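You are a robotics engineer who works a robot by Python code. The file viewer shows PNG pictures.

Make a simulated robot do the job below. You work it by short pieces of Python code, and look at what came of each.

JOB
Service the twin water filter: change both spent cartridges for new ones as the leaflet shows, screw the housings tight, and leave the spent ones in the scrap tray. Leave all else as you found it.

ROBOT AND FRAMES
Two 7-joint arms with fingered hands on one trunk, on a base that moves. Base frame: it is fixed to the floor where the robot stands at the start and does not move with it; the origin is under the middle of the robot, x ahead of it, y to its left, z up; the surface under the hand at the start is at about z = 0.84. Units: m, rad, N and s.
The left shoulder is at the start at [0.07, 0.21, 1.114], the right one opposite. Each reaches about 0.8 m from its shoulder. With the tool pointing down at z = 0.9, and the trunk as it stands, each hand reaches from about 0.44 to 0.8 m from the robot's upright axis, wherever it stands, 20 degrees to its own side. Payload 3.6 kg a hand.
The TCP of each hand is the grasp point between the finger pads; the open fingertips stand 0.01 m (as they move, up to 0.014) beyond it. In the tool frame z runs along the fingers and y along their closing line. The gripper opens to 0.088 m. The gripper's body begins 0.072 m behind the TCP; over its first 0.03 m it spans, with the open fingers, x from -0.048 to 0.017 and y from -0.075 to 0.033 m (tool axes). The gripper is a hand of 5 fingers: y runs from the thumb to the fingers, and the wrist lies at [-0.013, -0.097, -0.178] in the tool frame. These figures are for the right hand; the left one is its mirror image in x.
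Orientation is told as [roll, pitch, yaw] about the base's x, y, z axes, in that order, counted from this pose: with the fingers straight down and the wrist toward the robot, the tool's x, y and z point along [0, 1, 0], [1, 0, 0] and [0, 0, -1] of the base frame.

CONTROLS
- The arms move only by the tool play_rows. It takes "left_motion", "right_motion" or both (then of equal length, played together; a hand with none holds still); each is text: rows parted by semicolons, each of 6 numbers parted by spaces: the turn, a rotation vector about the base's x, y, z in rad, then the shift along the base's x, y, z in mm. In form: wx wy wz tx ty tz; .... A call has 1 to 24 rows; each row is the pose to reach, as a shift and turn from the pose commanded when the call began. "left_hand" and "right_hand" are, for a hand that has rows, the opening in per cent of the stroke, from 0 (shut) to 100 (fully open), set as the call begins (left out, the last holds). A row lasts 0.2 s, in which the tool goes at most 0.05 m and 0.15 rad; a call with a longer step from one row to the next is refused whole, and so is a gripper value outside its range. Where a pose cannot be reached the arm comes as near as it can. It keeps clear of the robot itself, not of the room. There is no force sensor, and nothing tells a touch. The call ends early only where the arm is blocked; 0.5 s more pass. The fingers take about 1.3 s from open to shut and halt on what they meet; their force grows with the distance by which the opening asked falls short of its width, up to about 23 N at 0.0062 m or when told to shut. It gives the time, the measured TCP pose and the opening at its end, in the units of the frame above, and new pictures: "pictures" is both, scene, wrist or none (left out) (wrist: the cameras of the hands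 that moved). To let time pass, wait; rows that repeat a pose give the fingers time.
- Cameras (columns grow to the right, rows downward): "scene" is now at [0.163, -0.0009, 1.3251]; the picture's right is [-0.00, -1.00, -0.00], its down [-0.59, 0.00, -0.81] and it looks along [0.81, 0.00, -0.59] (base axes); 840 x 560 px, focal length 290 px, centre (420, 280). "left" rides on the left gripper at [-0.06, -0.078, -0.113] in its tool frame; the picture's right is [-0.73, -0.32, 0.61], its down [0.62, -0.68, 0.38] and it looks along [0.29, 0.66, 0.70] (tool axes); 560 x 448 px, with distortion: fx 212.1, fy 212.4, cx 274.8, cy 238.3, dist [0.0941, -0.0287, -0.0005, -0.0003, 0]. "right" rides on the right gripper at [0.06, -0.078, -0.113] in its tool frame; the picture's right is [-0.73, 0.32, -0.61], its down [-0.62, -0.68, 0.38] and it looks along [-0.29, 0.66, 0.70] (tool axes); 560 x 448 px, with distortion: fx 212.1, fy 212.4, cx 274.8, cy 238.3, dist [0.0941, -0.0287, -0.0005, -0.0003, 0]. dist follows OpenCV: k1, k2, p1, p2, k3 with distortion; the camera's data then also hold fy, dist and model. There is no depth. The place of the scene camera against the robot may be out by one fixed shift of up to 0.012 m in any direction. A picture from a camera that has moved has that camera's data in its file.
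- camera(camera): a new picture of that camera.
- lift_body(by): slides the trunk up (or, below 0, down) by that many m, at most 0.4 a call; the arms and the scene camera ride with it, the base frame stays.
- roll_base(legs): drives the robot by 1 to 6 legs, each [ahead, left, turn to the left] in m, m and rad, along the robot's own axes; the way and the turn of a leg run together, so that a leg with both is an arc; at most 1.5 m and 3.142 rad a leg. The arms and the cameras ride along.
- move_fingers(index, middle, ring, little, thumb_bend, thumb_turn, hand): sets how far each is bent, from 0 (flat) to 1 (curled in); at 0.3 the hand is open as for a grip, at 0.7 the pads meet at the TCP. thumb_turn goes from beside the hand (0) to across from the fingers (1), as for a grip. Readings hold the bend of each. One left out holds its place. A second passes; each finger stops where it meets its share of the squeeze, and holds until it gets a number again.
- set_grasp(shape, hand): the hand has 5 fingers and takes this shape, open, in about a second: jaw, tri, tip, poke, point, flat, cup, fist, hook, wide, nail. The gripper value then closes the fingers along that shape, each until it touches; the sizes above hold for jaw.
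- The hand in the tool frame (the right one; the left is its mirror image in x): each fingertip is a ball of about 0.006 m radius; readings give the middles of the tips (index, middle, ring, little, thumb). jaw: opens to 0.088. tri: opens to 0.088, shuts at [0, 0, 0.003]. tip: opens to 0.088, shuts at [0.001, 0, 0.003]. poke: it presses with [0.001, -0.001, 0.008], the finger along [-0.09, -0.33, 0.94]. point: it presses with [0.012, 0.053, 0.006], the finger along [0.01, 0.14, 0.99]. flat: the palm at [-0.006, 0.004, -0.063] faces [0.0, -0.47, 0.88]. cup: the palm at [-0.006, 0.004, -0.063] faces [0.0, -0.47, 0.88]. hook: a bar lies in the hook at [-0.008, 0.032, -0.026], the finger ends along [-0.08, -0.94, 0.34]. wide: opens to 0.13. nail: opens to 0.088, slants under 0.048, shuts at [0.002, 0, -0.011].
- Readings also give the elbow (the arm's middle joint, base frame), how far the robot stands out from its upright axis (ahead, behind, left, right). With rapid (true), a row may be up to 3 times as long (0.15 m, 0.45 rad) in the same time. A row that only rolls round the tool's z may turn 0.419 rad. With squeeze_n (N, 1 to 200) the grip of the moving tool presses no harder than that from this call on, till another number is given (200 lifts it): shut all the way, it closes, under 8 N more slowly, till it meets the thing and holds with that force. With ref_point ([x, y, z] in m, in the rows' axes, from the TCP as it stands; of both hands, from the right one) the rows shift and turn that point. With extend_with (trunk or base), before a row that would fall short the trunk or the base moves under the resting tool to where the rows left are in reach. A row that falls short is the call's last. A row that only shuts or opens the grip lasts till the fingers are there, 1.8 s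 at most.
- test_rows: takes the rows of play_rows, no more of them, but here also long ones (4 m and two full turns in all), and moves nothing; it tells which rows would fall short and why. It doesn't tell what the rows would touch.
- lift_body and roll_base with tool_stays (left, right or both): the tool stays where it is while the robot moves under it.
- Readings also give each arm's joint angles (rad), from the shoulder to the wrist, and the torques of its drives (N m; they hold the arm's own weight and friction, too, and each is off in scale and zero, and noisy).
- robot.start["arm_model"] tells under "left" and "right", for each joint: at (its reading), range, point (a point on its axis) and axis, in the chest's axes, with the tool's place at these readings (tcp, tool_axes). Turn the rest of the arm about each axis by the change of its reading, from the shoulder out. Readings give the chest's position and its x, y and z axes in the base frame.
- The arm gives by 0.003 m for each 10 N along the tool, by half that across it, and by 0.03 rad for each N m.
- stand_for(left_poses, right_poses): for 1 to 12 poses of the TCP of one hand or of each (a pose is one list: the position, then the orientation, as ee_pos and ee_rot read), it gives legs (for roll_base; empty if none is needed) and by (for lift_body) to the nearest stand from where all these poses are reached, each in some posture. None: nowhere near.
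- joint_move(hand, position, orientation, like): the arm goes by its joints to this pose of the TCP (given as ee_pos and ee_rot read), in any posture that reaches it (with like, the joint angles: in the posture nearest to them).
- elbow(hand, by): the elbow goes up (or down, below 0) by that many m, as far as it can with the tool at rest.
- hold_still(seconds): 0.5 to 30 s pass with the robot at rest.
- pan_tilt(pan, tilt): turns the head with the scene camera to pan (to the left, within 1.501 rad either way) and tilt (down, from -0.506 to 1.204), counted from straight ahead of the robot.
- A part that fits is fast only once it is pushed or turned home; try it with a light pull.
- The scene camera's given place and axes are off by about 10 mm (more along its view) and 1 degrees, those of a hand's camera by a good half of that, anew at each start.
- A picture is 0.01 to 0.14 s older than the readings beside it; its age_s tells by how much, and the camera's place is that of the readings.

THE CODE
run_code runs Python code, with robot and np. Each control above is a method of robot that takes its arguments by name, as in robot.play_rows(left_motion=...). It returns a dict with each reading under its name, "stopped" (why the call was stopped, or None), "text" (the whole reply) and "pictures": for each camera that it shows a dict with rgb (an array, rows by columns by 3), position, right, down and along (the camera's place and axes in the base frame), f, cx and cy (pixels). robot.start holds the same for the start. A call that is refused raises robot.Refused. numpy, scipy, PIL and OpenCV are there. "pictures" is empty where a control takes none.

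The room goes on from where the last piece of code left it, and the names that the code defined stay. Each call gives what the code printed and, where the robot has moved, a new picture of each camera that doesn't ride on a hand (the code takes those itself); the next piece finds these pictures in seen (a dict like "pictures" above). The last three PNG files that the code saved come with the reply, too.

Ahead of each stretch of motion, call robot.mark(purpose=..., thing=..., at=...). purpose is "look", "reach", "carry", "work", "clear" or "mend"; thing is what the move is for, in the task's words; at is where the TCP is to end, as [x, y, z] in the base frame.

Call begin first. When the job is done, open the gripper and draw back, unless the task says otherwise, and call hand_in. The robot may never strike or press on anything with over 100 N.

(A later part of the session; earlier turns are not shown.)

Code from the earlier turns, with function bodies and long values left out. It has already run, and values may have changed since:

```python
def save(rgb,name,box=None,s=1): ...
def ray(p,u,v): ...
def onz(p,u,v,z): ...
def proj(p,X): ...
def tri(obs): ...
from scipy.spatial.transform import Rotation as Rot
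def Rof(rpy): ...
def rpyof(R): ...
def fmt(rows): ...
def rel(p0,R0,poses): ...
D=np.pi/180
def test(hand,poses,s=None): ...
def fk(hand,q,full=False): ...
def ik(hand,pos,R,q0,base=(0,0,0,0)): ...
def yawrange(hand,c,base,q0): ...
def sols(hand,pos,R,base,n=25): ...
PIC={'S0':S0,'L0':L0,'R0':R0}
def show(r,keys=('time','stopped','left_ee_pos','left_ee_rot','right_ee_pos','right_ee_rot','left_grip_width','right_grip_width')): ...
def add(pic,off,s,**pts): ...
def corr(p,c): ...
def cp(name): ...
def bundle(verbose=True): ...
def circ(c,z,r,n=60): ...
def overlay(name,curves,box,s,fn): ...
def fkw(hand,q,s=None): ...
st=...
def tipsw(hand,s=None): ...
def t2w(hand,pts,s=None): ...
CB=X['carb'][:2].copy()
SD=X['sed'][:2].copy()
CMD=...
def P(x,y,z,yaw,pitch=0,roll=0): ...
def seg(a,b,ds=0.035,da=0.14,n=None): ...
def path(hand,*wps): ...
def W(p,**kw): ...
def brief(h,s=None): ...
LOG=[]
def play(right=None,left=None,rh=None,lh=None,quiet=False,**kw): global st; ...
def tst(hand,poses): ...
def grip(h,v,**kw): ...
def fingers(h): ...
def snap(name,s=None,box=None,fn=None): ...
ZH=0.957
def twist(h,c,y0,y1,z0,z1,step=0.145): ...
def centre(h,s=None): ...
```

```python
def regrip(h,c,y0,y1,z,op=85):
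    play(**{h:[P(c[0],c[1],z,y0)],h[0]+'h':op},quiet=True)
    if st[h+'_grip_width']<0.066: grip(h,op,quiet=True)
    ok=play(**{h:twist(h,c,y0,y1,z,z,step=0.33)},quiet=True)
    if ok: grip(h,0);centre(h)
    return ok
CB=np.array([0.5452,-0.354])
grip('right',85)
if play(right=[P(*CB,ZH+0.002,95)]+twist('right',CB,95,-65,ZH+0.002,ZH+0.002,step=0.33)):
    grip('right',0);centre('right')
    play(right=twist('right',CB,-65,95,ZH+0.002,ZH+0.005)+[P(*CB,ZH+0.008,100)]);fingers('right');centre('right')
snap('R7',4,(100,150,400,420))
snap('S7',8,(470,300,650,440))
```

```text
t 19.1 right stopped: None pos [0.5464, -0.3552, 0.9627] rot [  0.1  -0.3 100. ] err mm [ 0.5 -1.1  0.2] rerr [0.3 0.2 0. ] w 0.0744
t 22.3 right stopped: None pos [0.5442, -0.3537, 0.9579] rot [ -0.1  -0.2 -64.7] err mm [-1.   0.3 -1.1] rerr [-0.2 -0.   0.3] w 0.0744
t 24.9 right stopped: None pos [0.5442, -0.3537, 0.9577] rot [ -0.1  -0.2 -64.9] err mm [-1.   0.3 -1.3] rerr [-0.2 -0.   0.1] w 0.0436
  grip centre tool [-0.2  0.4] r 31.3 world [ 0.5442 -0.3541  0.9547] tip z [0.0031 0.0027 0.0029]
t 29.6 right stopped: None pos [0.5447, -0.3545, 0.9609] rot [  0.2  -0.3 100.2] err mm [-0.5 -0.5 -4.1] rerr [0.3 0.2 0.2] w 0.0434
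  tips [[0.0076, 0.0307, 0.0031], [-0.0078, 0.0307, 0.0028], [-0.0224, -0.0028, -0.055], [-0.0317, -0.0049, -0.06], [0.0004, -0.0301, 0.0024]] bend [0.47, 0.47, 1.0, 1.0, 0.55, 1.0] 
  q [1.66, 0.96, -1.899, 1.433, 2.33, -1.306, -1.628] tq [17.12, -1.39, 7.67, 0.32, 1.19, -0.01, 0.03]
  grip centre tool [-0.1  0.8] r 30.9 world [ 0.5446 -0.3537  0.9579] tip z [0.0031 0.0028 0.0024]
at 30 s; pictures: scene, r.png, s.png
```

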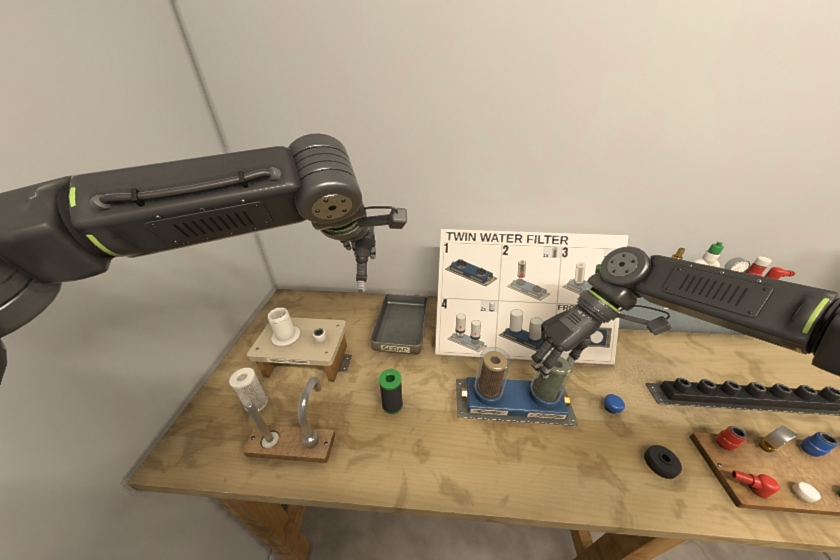

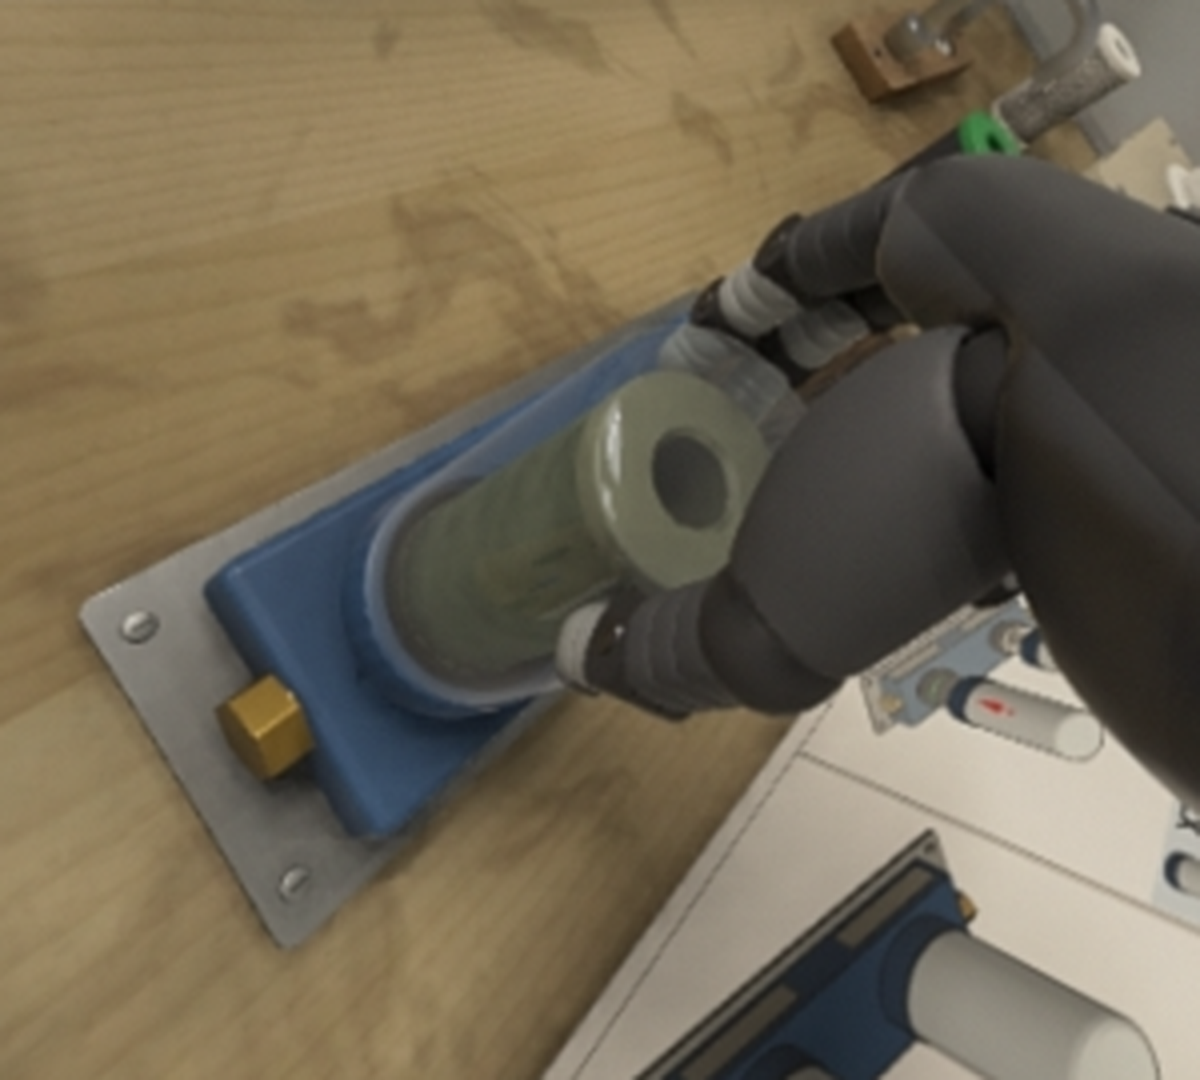

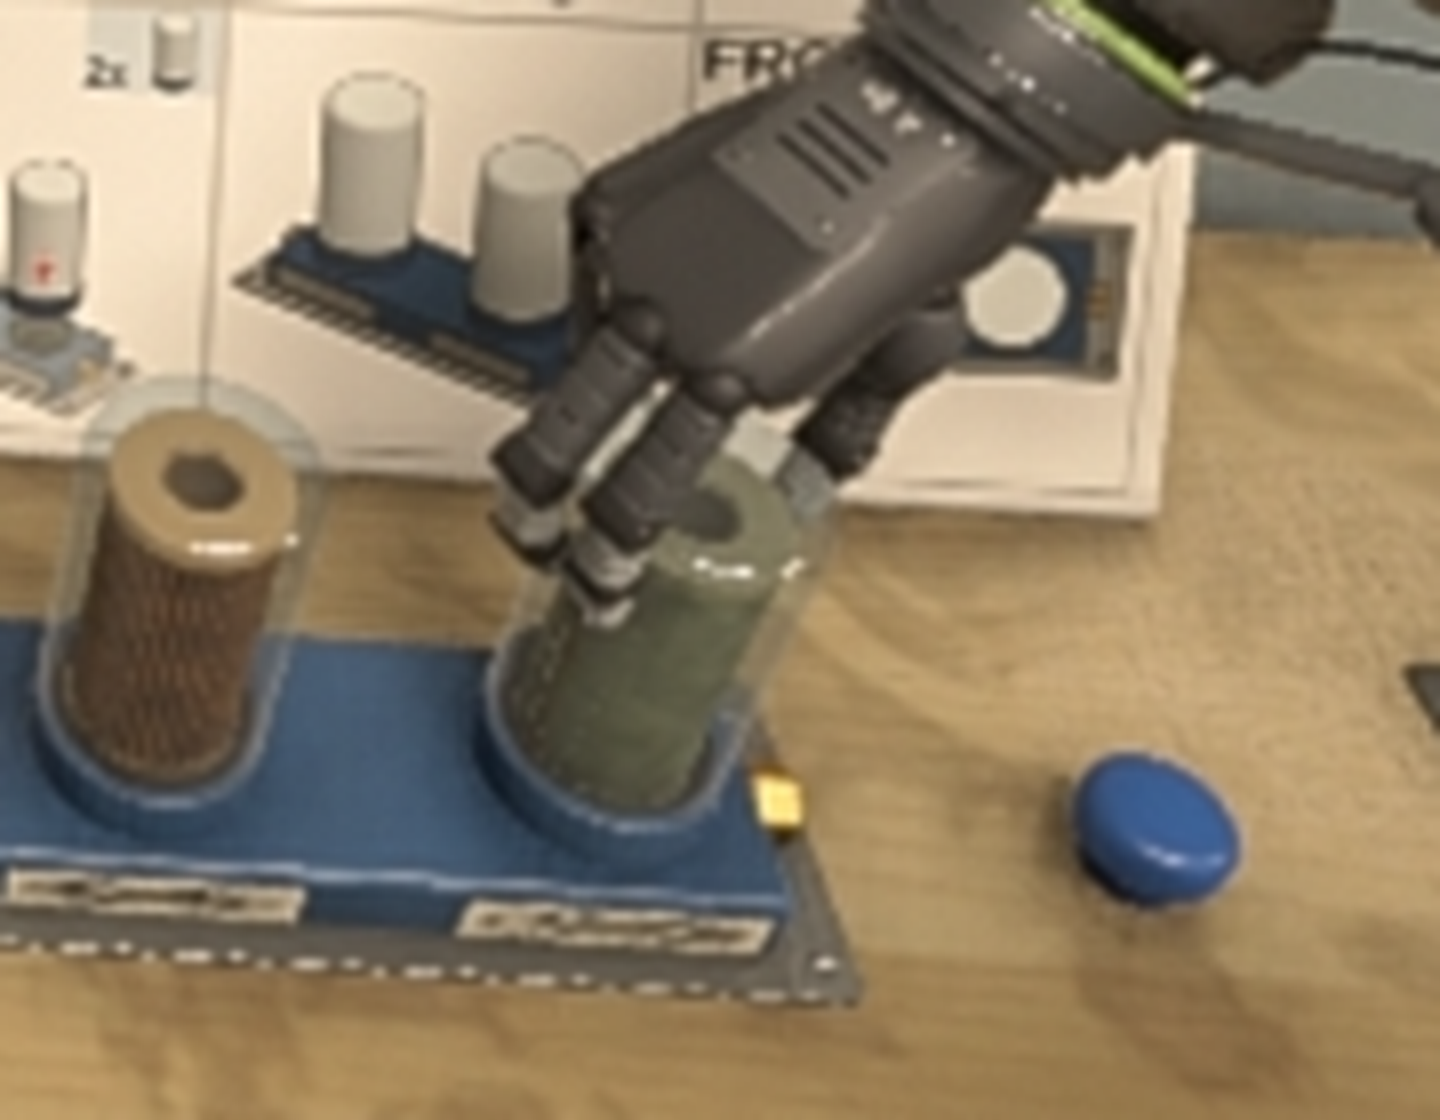

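```python
CB=np.array([0.5447,-0.354])
play(right=[P(*CB,ZH+0.004,100)],rh=80)
if play(right=twist('right',CB,100,-65,ZH+0.004,ZH+0.004,step=0.33)):
    grip('right',0);centre('right')
    play(right=twist('right',CB,-65,20,ZH+0.004,ZH+0.008));fingers('right');centre('right')
snap('R8',4,(100,150,400,420))
```

```text
t 30.4 right stopped: None pos [0.5444, -0.354, 0.9604] rot [  0.1  -0.3 100. ] err mm [-0.3  0.  -0.6] rerr [0.3 0.2 0. ] w 0.056
t 32.9 right stopped: None pos [0.5442, -0.354, 0.9614] rot [  0.2  -0.1 -64.8] err mm [-0.5  0.   0.4] rerr [-0.  -0.2  0.2] w 0.0742
t 35.1 right stopped: None pos [0.5453, -0.3542, 0.9602] rot [ -0.1  -0.1 -64.8] err mm [ 0.6 -0.2 -0.8] rerr [-0.2  0.1  0.2] w 0.0526
  grip centre tool [ 2.  -0.4] r 32.5 world [ 0.5469 -0.353   0.9572] tip z [0.0045 0.0031 0.0038]
t 37.9 right stopped: None pos [0.5456, -0.3563, 0.9624] rot [-0.2  0.1 19.9] err mm [ 0.9 -2.3 -2.6] rerr [-0.2 -0.  -0.1] w 0.0435
  tips [[0.0081, 0.0312, 0.0033], [-0.0077, 0.0306, 0.0031], [-0.0215, -0.0037, -0.0547], [-0.0307, -0.0044, -0.0586], [-0.0006, -0.0306, 0.0024]] bend [0.47, 0.48, 1.0, 1.0, 0.53, 1.0] 
  q [1.911, 1.236, -2.161, 2.039, 1.285, -0.668, 0.417] tq [11.66, -2.32, 7.09, 1.04, 0.06, 0.58, -0.04]
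  grip centre tool [1.3 0.6] r 31.3 world [ 0.5457 -0.3548  0.9594] tip z [0.0033 0.0031 0.0024]
at 38 s; pictures: scene, r.png
```

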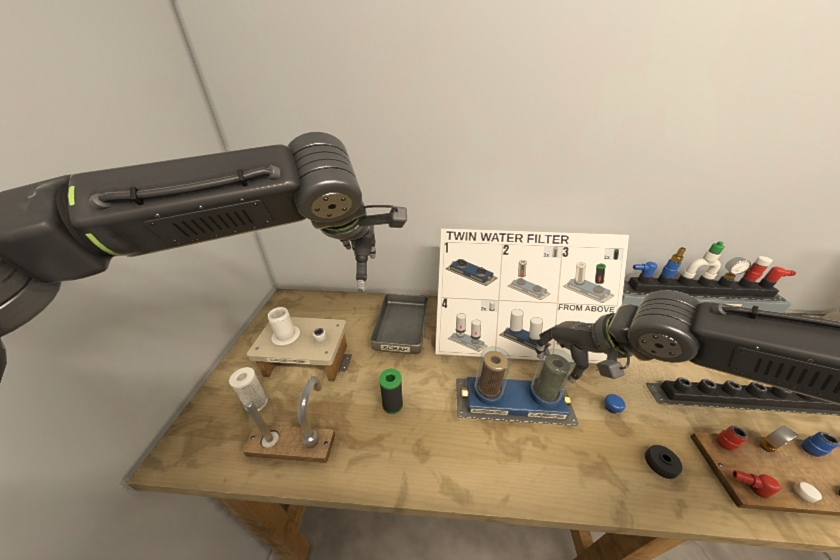

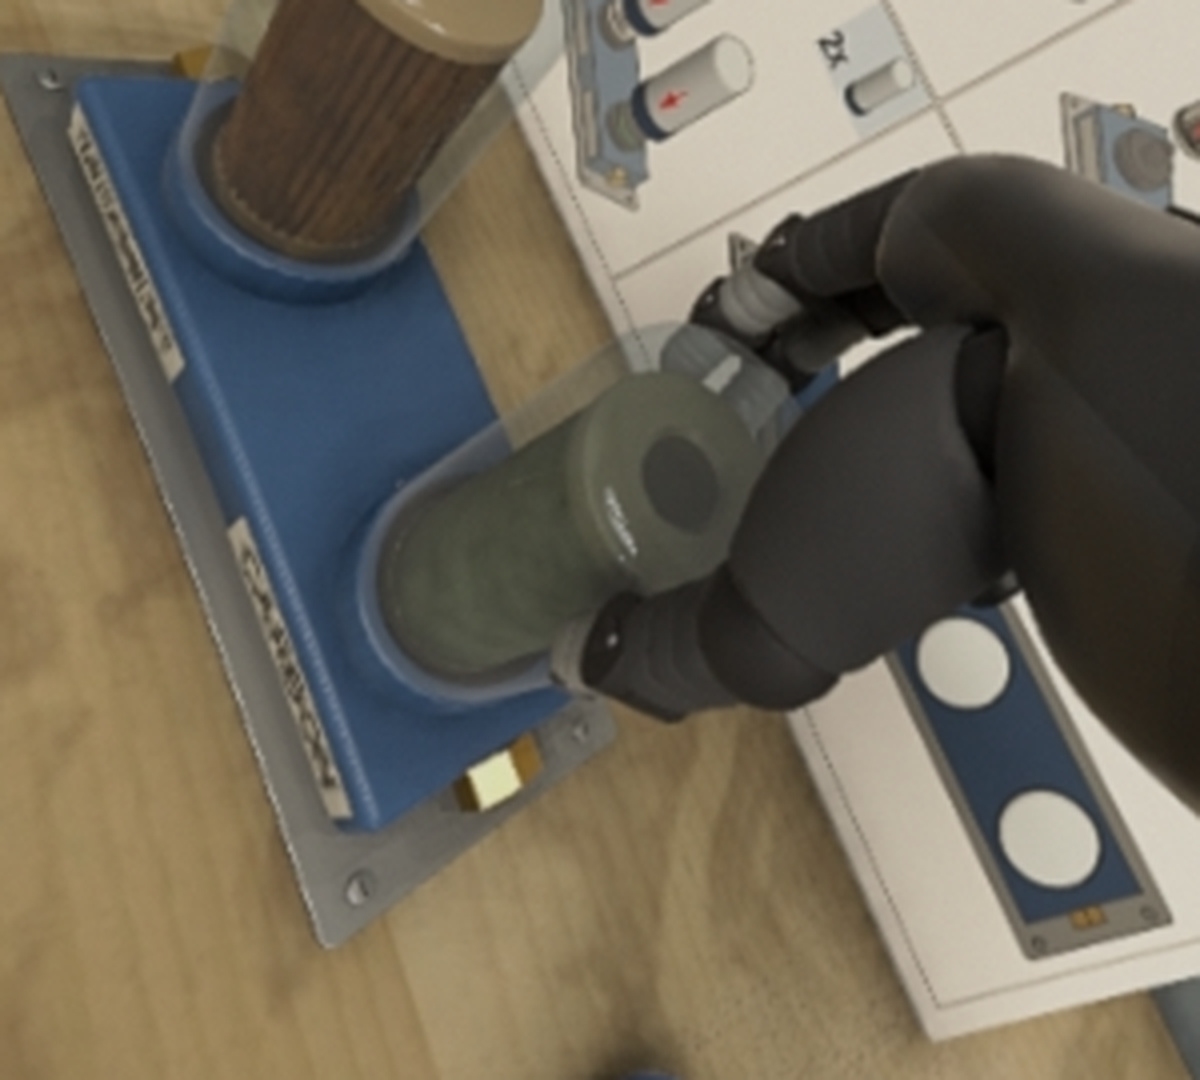

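```python
play(right=twist('right',CB,20,100,ZH+0.008,ZH+0.010));fingers('right');centre('right')
snap('R9',4,(100,150,400,420))
```

```text
t 40.3 right stopped: None pos [0.5459, -0.3532, 0.9639] rot [-1.000e-01 -5.000e-01  1.002e+02] err mm [ 1.2  0.8 -3.1] rerr [0.5 0.  0.2] w 0.0434
  tips [[0.0081, 0.0312, 0.0033], [-0.0091, 0.03, 0.0039], [-0.0215, -0.0037, -0.0547], [-0.0307, -0.0044, -0.0586], [-0.003, -0.0302, 0.0027]] bend [0.47, 0.48, 1.0, 1.0, 0.52, 1.0] 
  q [1.639, 0.97, -1.864, 1.443, 2.311, -1.309, -1.621] tq [15.32, -0.61, 7.64, 0.69, 1.45, -1.13, 0.13]
  grip centre tool [1.6 0.7] r 31.2 world [ 0.5442 -0.3528  0.9609] tip z [0.0033 0.0039 0.0027]
at 40 s; pictures: scene, r.png
```

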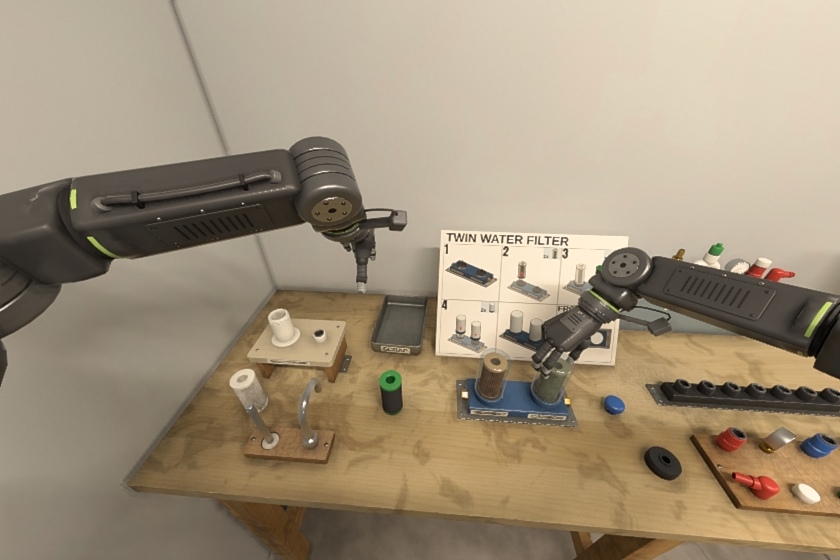

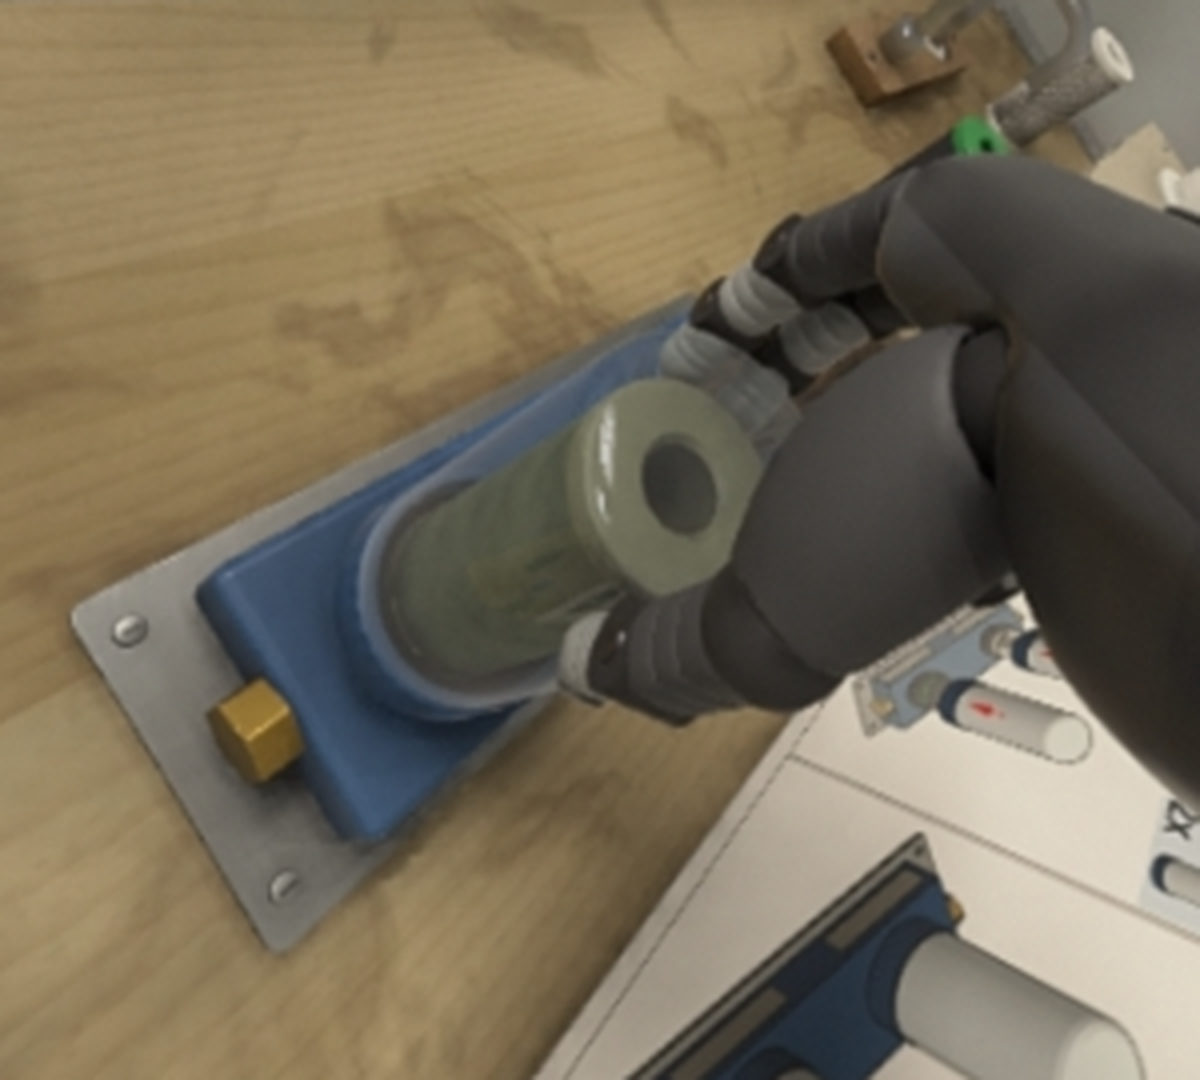

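```python
PIC['S9']=seen['scene']
cs=[circ(SD-[0.001,0],0.881,0.0295),circ(CB,0.881,0.0295),circ(CB,0.887,0.0295)]
overlay('S9',cs,(470,370,580,420),12,'a.png');overlay('S2',cs,(470,368,580,418),12,'b.png')
print(st['chest position'])
play(right=[P(*CB,ZH+0.006,100)],rh=80)
if play(right=twist('right',CB,100,-65,ZH+0.006,ZH+0.006,step=0.33)):
    grip('right',0);centre('right')
    play(right=twist('right',CB,-65,20,ZH+0.006,ZH+0.010));fingers('right');centre('right')
snap('R10',4,(100,150,400,420))
```

```text
[0.1037, -0.0202, 1.2041]
t 41.1 right stopped: None pos [0.5446, -0.3535, 0.9632] rot [  0.   -0.2 100.2] err mm [-0.1  0.5  0.2] rerr [0.2 0.  0.2] w 0.0575
t 43.6 right stopped: None pos [0.5451, -0.354, 0.9629] rot [  0.2   0.1 -65.1] err mm [ 0.4  0.  -0.1] rerr [ 0.1 -0.1 -0.1] w 0.0717
t 45.6 right stopped: None pos [0.5447, -0.3546, 0.9623] rot [ -0.2   0.1 -65.1] err mm [ 0.  -0.6 -0.7] rerr [-0.   0.2 -0.1] w 0.0446
  grip centre tool [ 0.7 -0.9] r 31.4 world [ 0.5449 -0.3534  0.9593] tip z [0.003  0.0036 0.0023]
t 48.3 right stopped: None pos [0.5457, -0.3552, 0.964] rot [-0.2  0.2 20.1] err mm [ 1.  -1.2 -3. ] rerr [-0.2  0.1  0.1] w 0.0431
  tips [[0.0066, 0.0317, 0.0029], [-0.0064, 0.0296, 0.0036], [-0.0211, -0.004, -0.0548], [-0.0311, -0.005, -0.0593], [0.0, -0.0314, 0.0033]] bend [0.47, 0.48, 1.0, 1.0, 0.54, 1.0] 
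  q [1.902, 1.232, -2.15, 2.035, 1.288, -0.674, 0.412] tq [11.26, -3.67, 7.03, 1.6, 0.29, 0.73, 0.03]
  grip centre tool [ 5.1 -0. ] r 31.8 world [ 0.5439 -0.3505  0.961 ] tip z [0.0029 0.0036 0.0033]
at 48 s; pictures: scene, a.png, b.png, r.png
```

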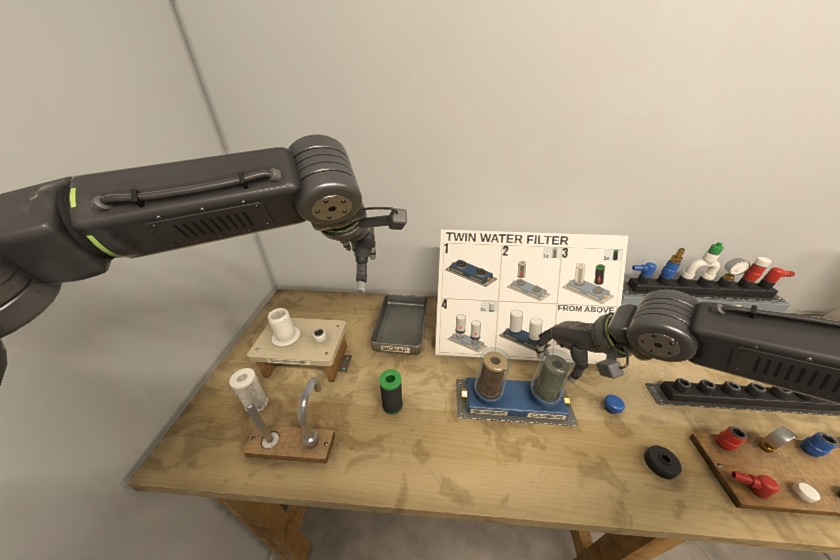

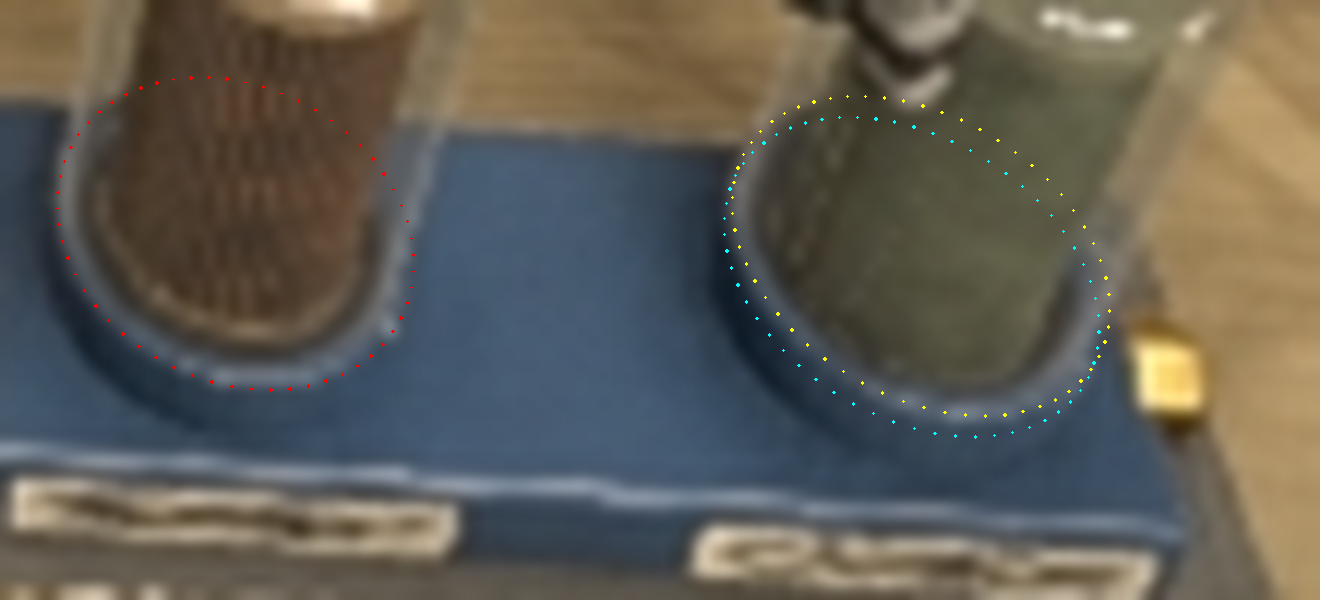

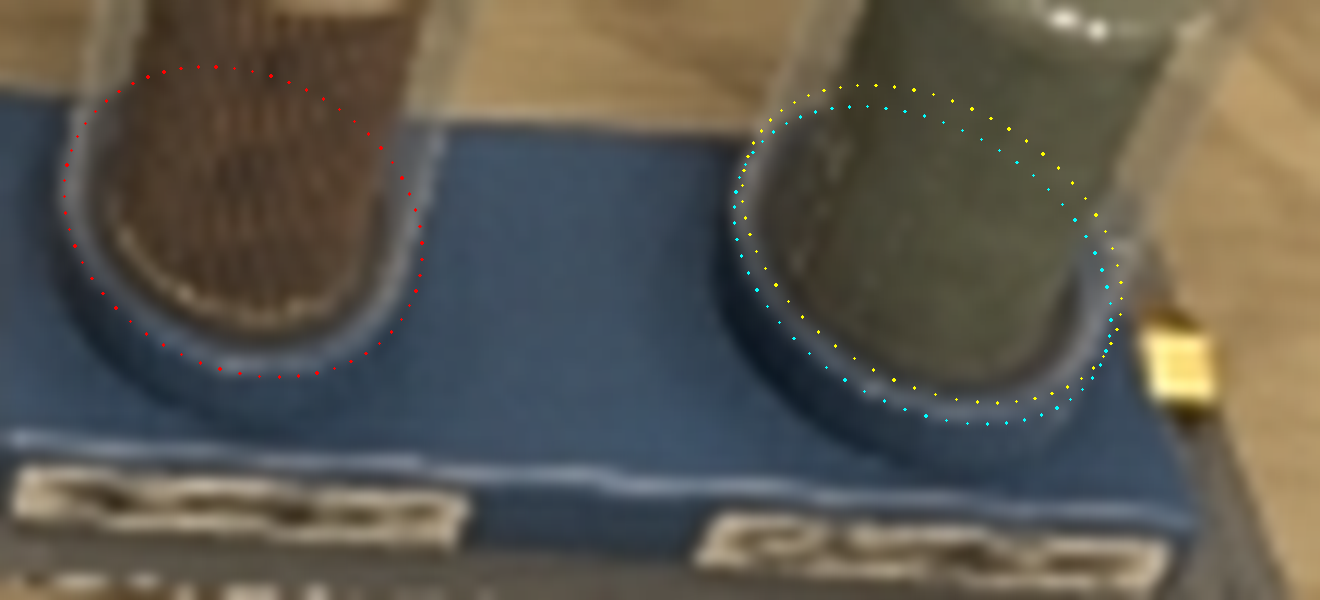

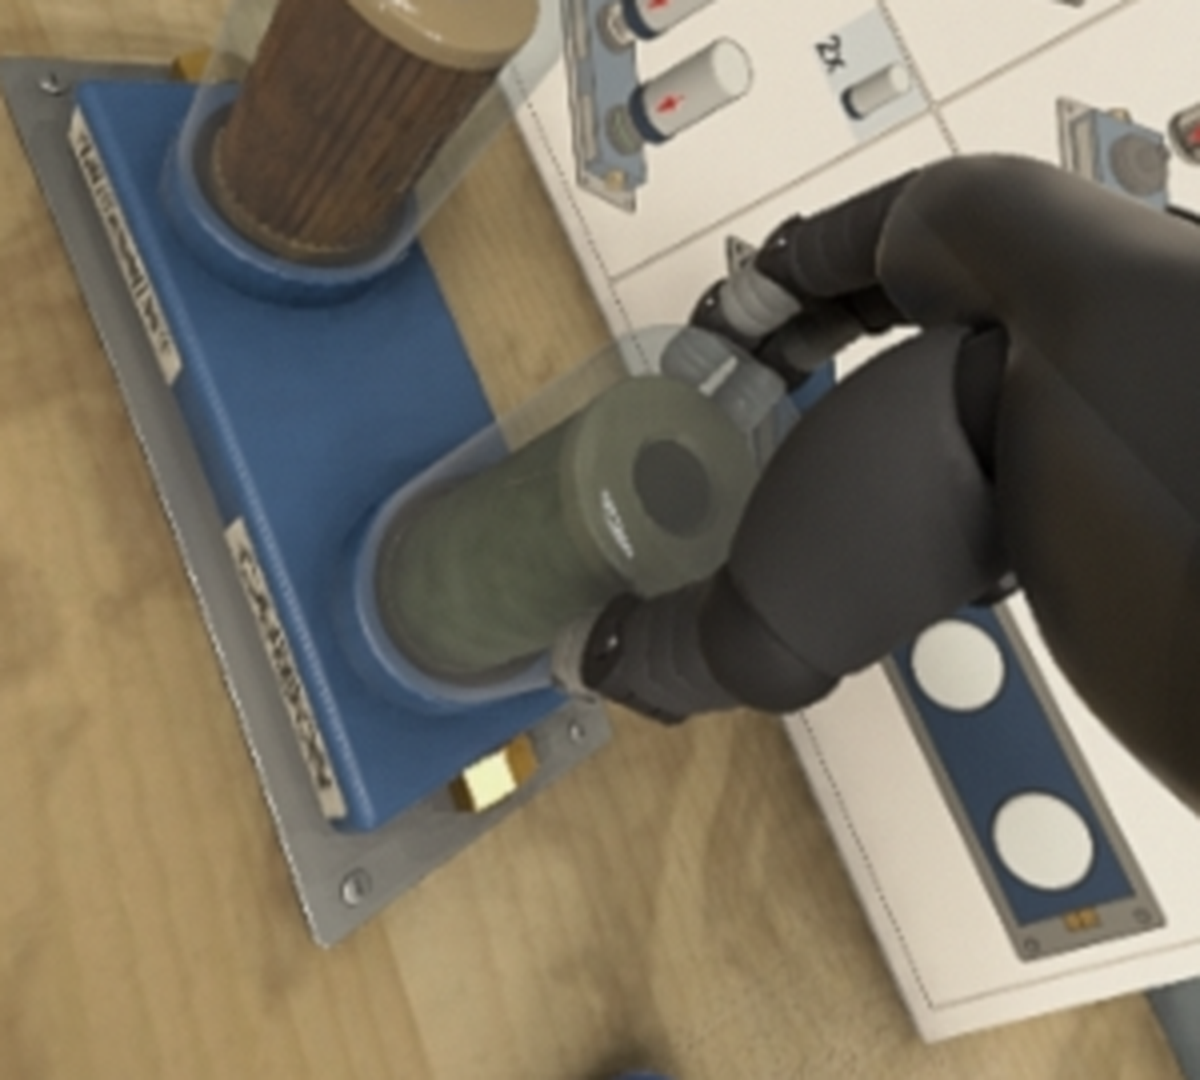

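```python
play(right=twist('right',CB,20,100,ZH+0.010,ZH+0.0115));fingers('right');centre('right')
snap('R11',4,(100,150,400,420))
snap('S11');overlay('S11',cs,(470,370,580,420),12,'a.png')
```

```text
t 50.8 right stopped: None pos [0.5474, -0.3535, 0.9662] rot [ 1.000e-01 -3.000e-01  1.003e+02] err mm [ 2.7  0.5 -2.3] rerr [0.3 0.1 0.3] w 0.0422
  tips [[0.0063, 0.0303, 0.0036], [-0.0073, 0.0295, 0.0042], [-0.0211, -0.004, -0.0548], [-0.0311, -0.005, -0.0593], [0.001, -0.0328, 0.0035]] bend [0.48, 0.49, 1.0, 1.0, 0.53, 0.99] 
  q [1.639, 0.963, -1.868, 1.436, 2.313, -1.312, -1.621] tq [15.32, 0.04, 7.26, 0.17, 1.01, -1.07, 0.11]
  grip centre tool [ 1.3 -1.1] r 31.7 world [ 0.5463 -0.3548  0.9632] tip z [0.0036 0.0042 0.0035]
at 51 s; pictures: scene, r.png, a.png
```

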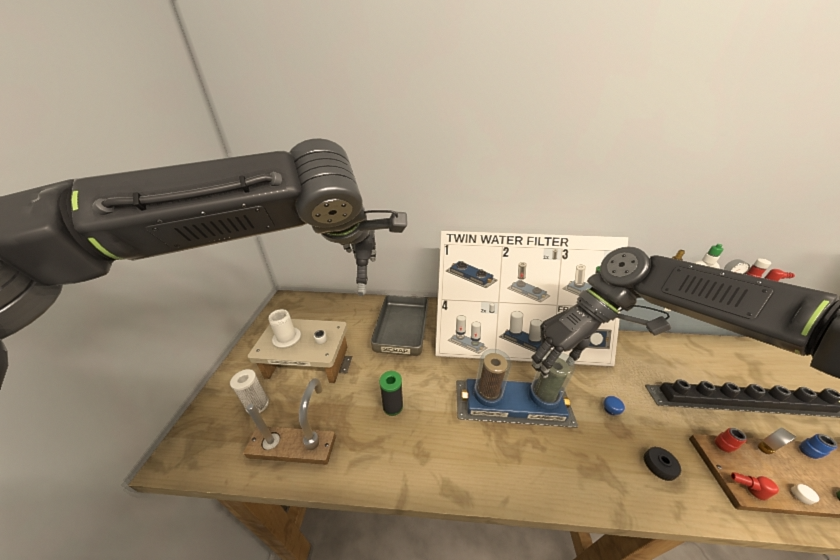

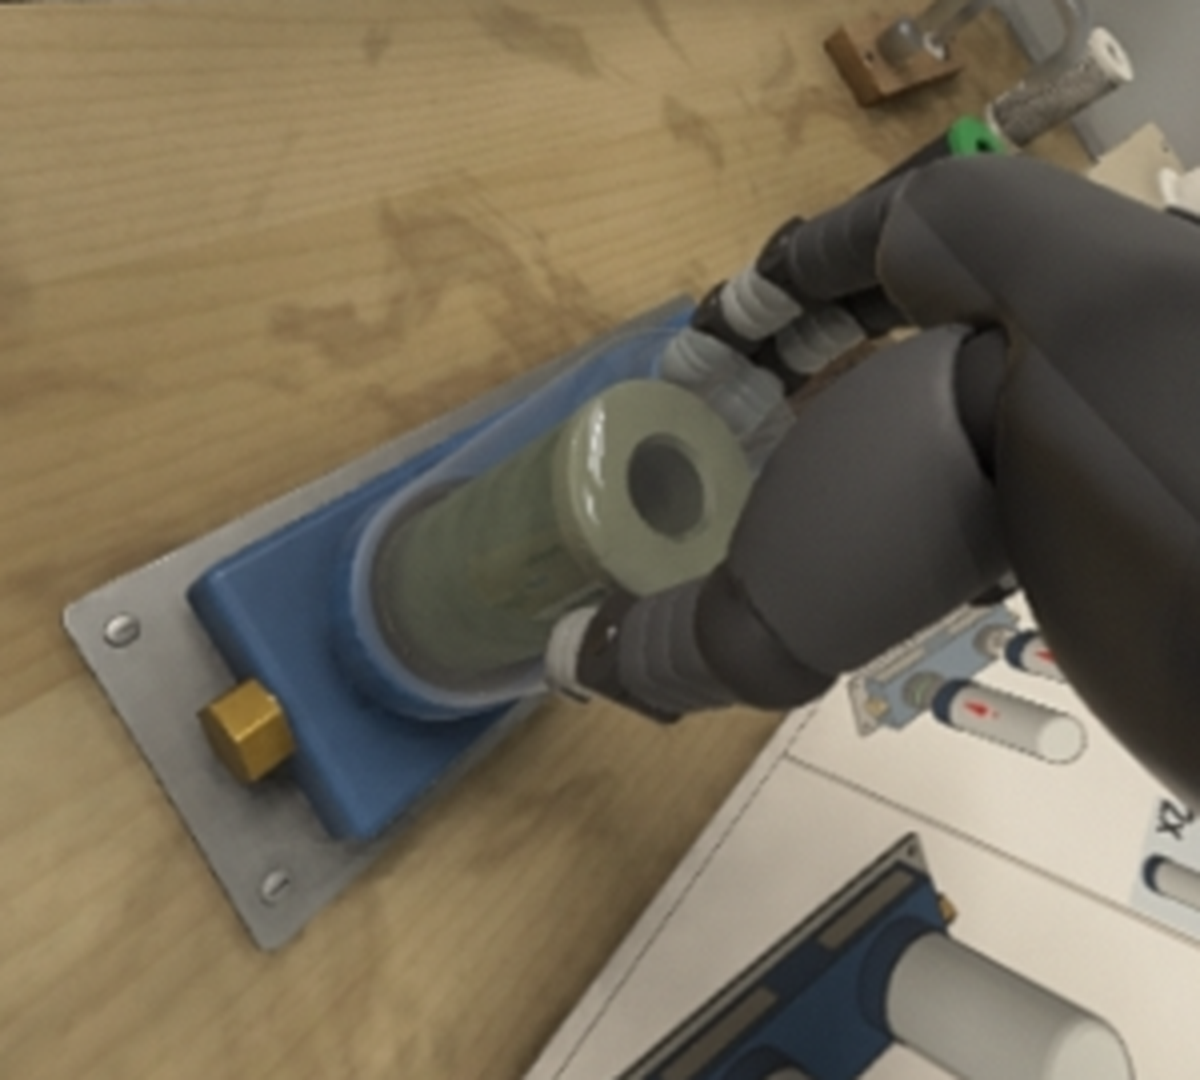

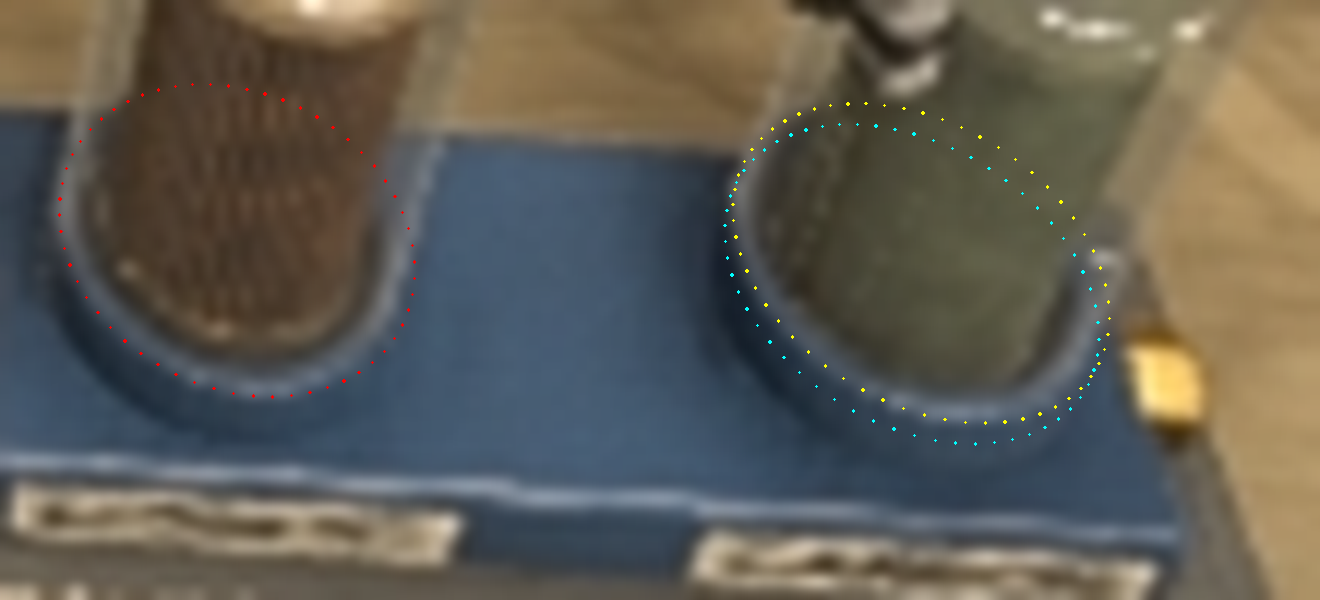

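```python
CB=np.array([0.545,-0.354])
play(right=[P(*CB,ZH+0.0075,100)],rh=80)
if play(right=twist('right',CB,100,-65,ZH+0.0075,ZH+0.0075,step=0.33)):
    grip('right',0);centre('right')
    play(right=twist('right',CB,-65,20,ZH+0.0075,ZH+0.0115));fingers('right');centre('right')
snap('R12',4,(100,150,400,420))
```

```text
t 51.6 right stopped: None pos [0.545, -0.3538, 0.9658] rot [  0.2  -0.3 100.3] err mm [0.  0.2 1.3] rerr [0.3 0.2 0.3] w 0.0563
t 54.1 right stopped: None pos [0.5454, -0.3534, 0.9654] rot [  0.3   0.1 -64.9] err mm [0.4 0.6 0.9] rerr [ 0.2 -0.2  0.1] w 0.0704
t 55.5 right stopped: None pos [0.5441, -0.3525, 0.9655] rot [ -0.1   0.2 -64.8] err mm [-0.9  1.5  1. ] rerr [0.1 0.2 0.2] w 0.0493
  grip centre tool [0.6 1. ] r 31.7 world [ 0.5451 -0.3531  0.9625] tip z [0.0043 0.0025 0.0032]
t 58.3 right stopped: None pos [0.5453, -0.3553, 0.9676] rot [ 0.1  0.2 20.1] err mm [ 0.3 -1.3 -0.9] rerr [0.  0.3 0.1] w 0.0438
  tips [[0.0075, 0.0309, 0.0047], [-0.0077, 0.0317, 0.003], [-0.0206, -0.0037, -0.0554], [-0.0314, -0.0042, -0.0593], [0.0012, -0.0308, 0.0035]] bend [0.47, 0.47, 1.0, 1.0, 0.53, 0.99] 
  q [1.93, 1.229, -2.178, 2.033, 1.306, -0.665, 0.405] tq [11.75, -2.98, 7.6, 0.35, -0.19, 0.97, -0.03]
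  grip centre tool [-1.7  0.7] r 31.6 world [ 0.5465 -0.3567  0.9646] tip z [0.0047 0.003  0.0035]
at 58 s; pictures: scene, r.png
```

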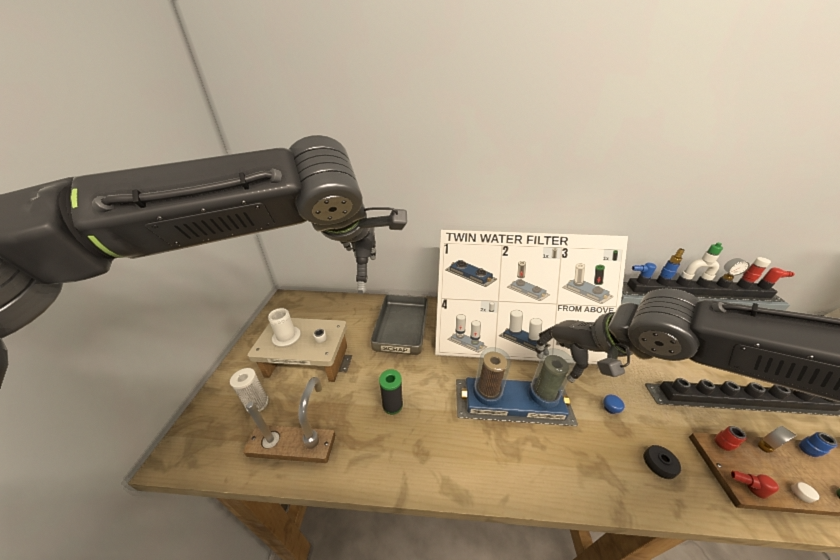

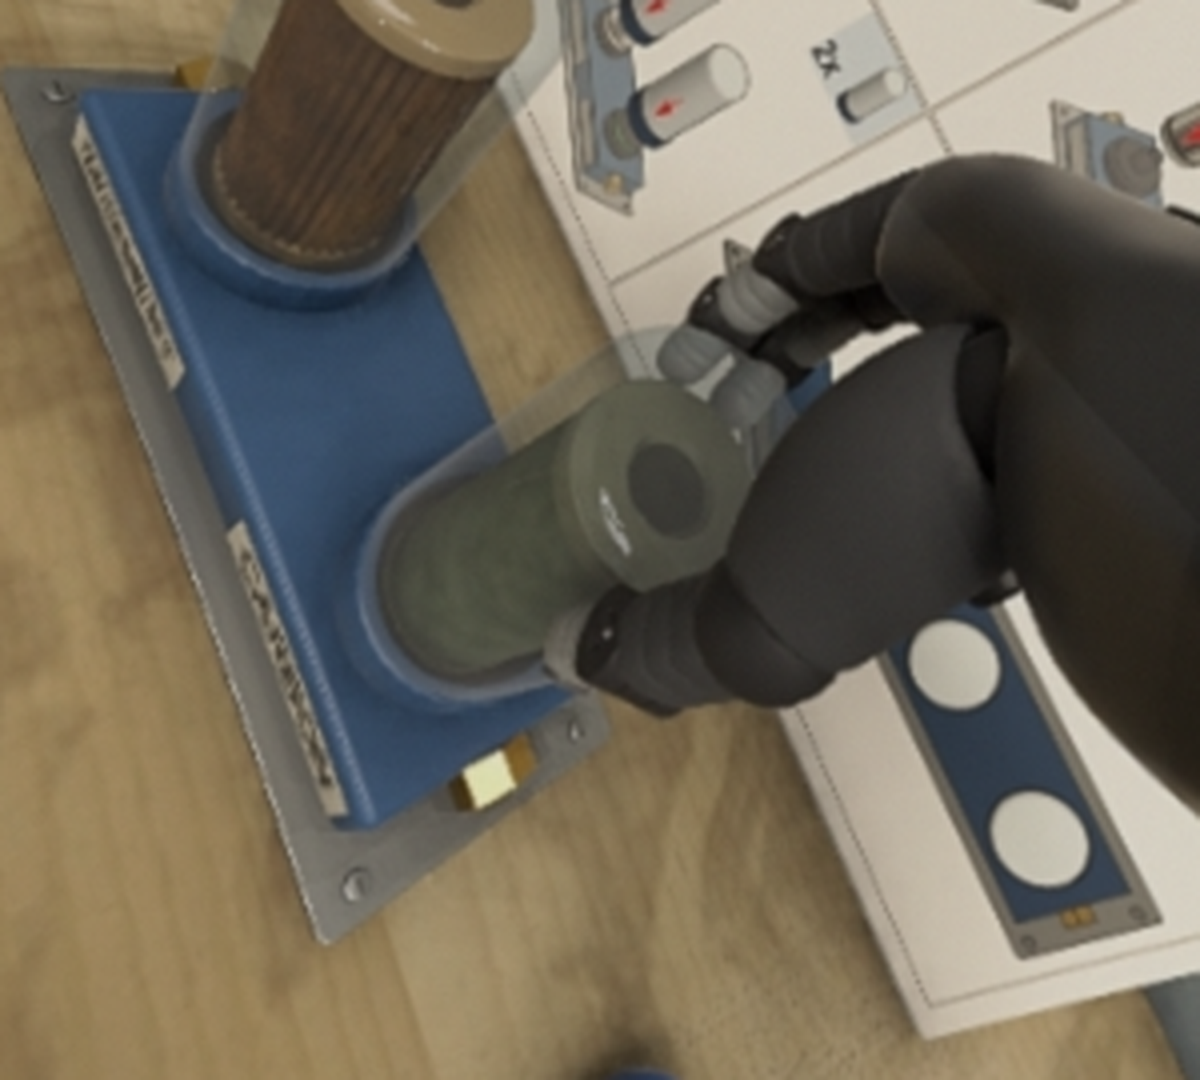

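```python
play(right=twist('right',CB,20,100,ZH+0.0115,ZH+0.0135));fingers('right');centre('right')
snap('R13',4,(100,150,400,420))
snap('S13');overlay('S13',cs,(470,370,580,420),12,'a.png')
```

```text
t 60.8 right stopped: None pos [0.545, -0.3546, 0.9674] rot [-1.000e-01 -2.000e-01  1.001e+02] err mm [ 0.  -0.6 -3.1] rerr [ 0.2 -0.1  0.1] w 0.0428
  tips [[0.0075, 0.0309, 0.0047], [-0.0071, 0.0311, 0.0041], [-0.0206, -0.0037, -0.0554], [-0.0314, -0.0042, -0.0593], [-0.0003, -0.0311, 0.0032]] bend [0.47, 0.47, 1.0, 1.0, 0.54, 1.0] 
  q [1.63, 0.969, -1.855, 1.438, 2.304, -1.311, -1.62] tq [13.73, -1.53, 6.46, 1.14, 1.29, -0.7, 0.03]
  grip centre tool [-0.2  0.4] r 31.5 world [ 0.5452 -0.3542  0.9644] tip z [0.0047 0.0041 0.0032]
at 61 s; pictures: scene, r.png, a.png
```

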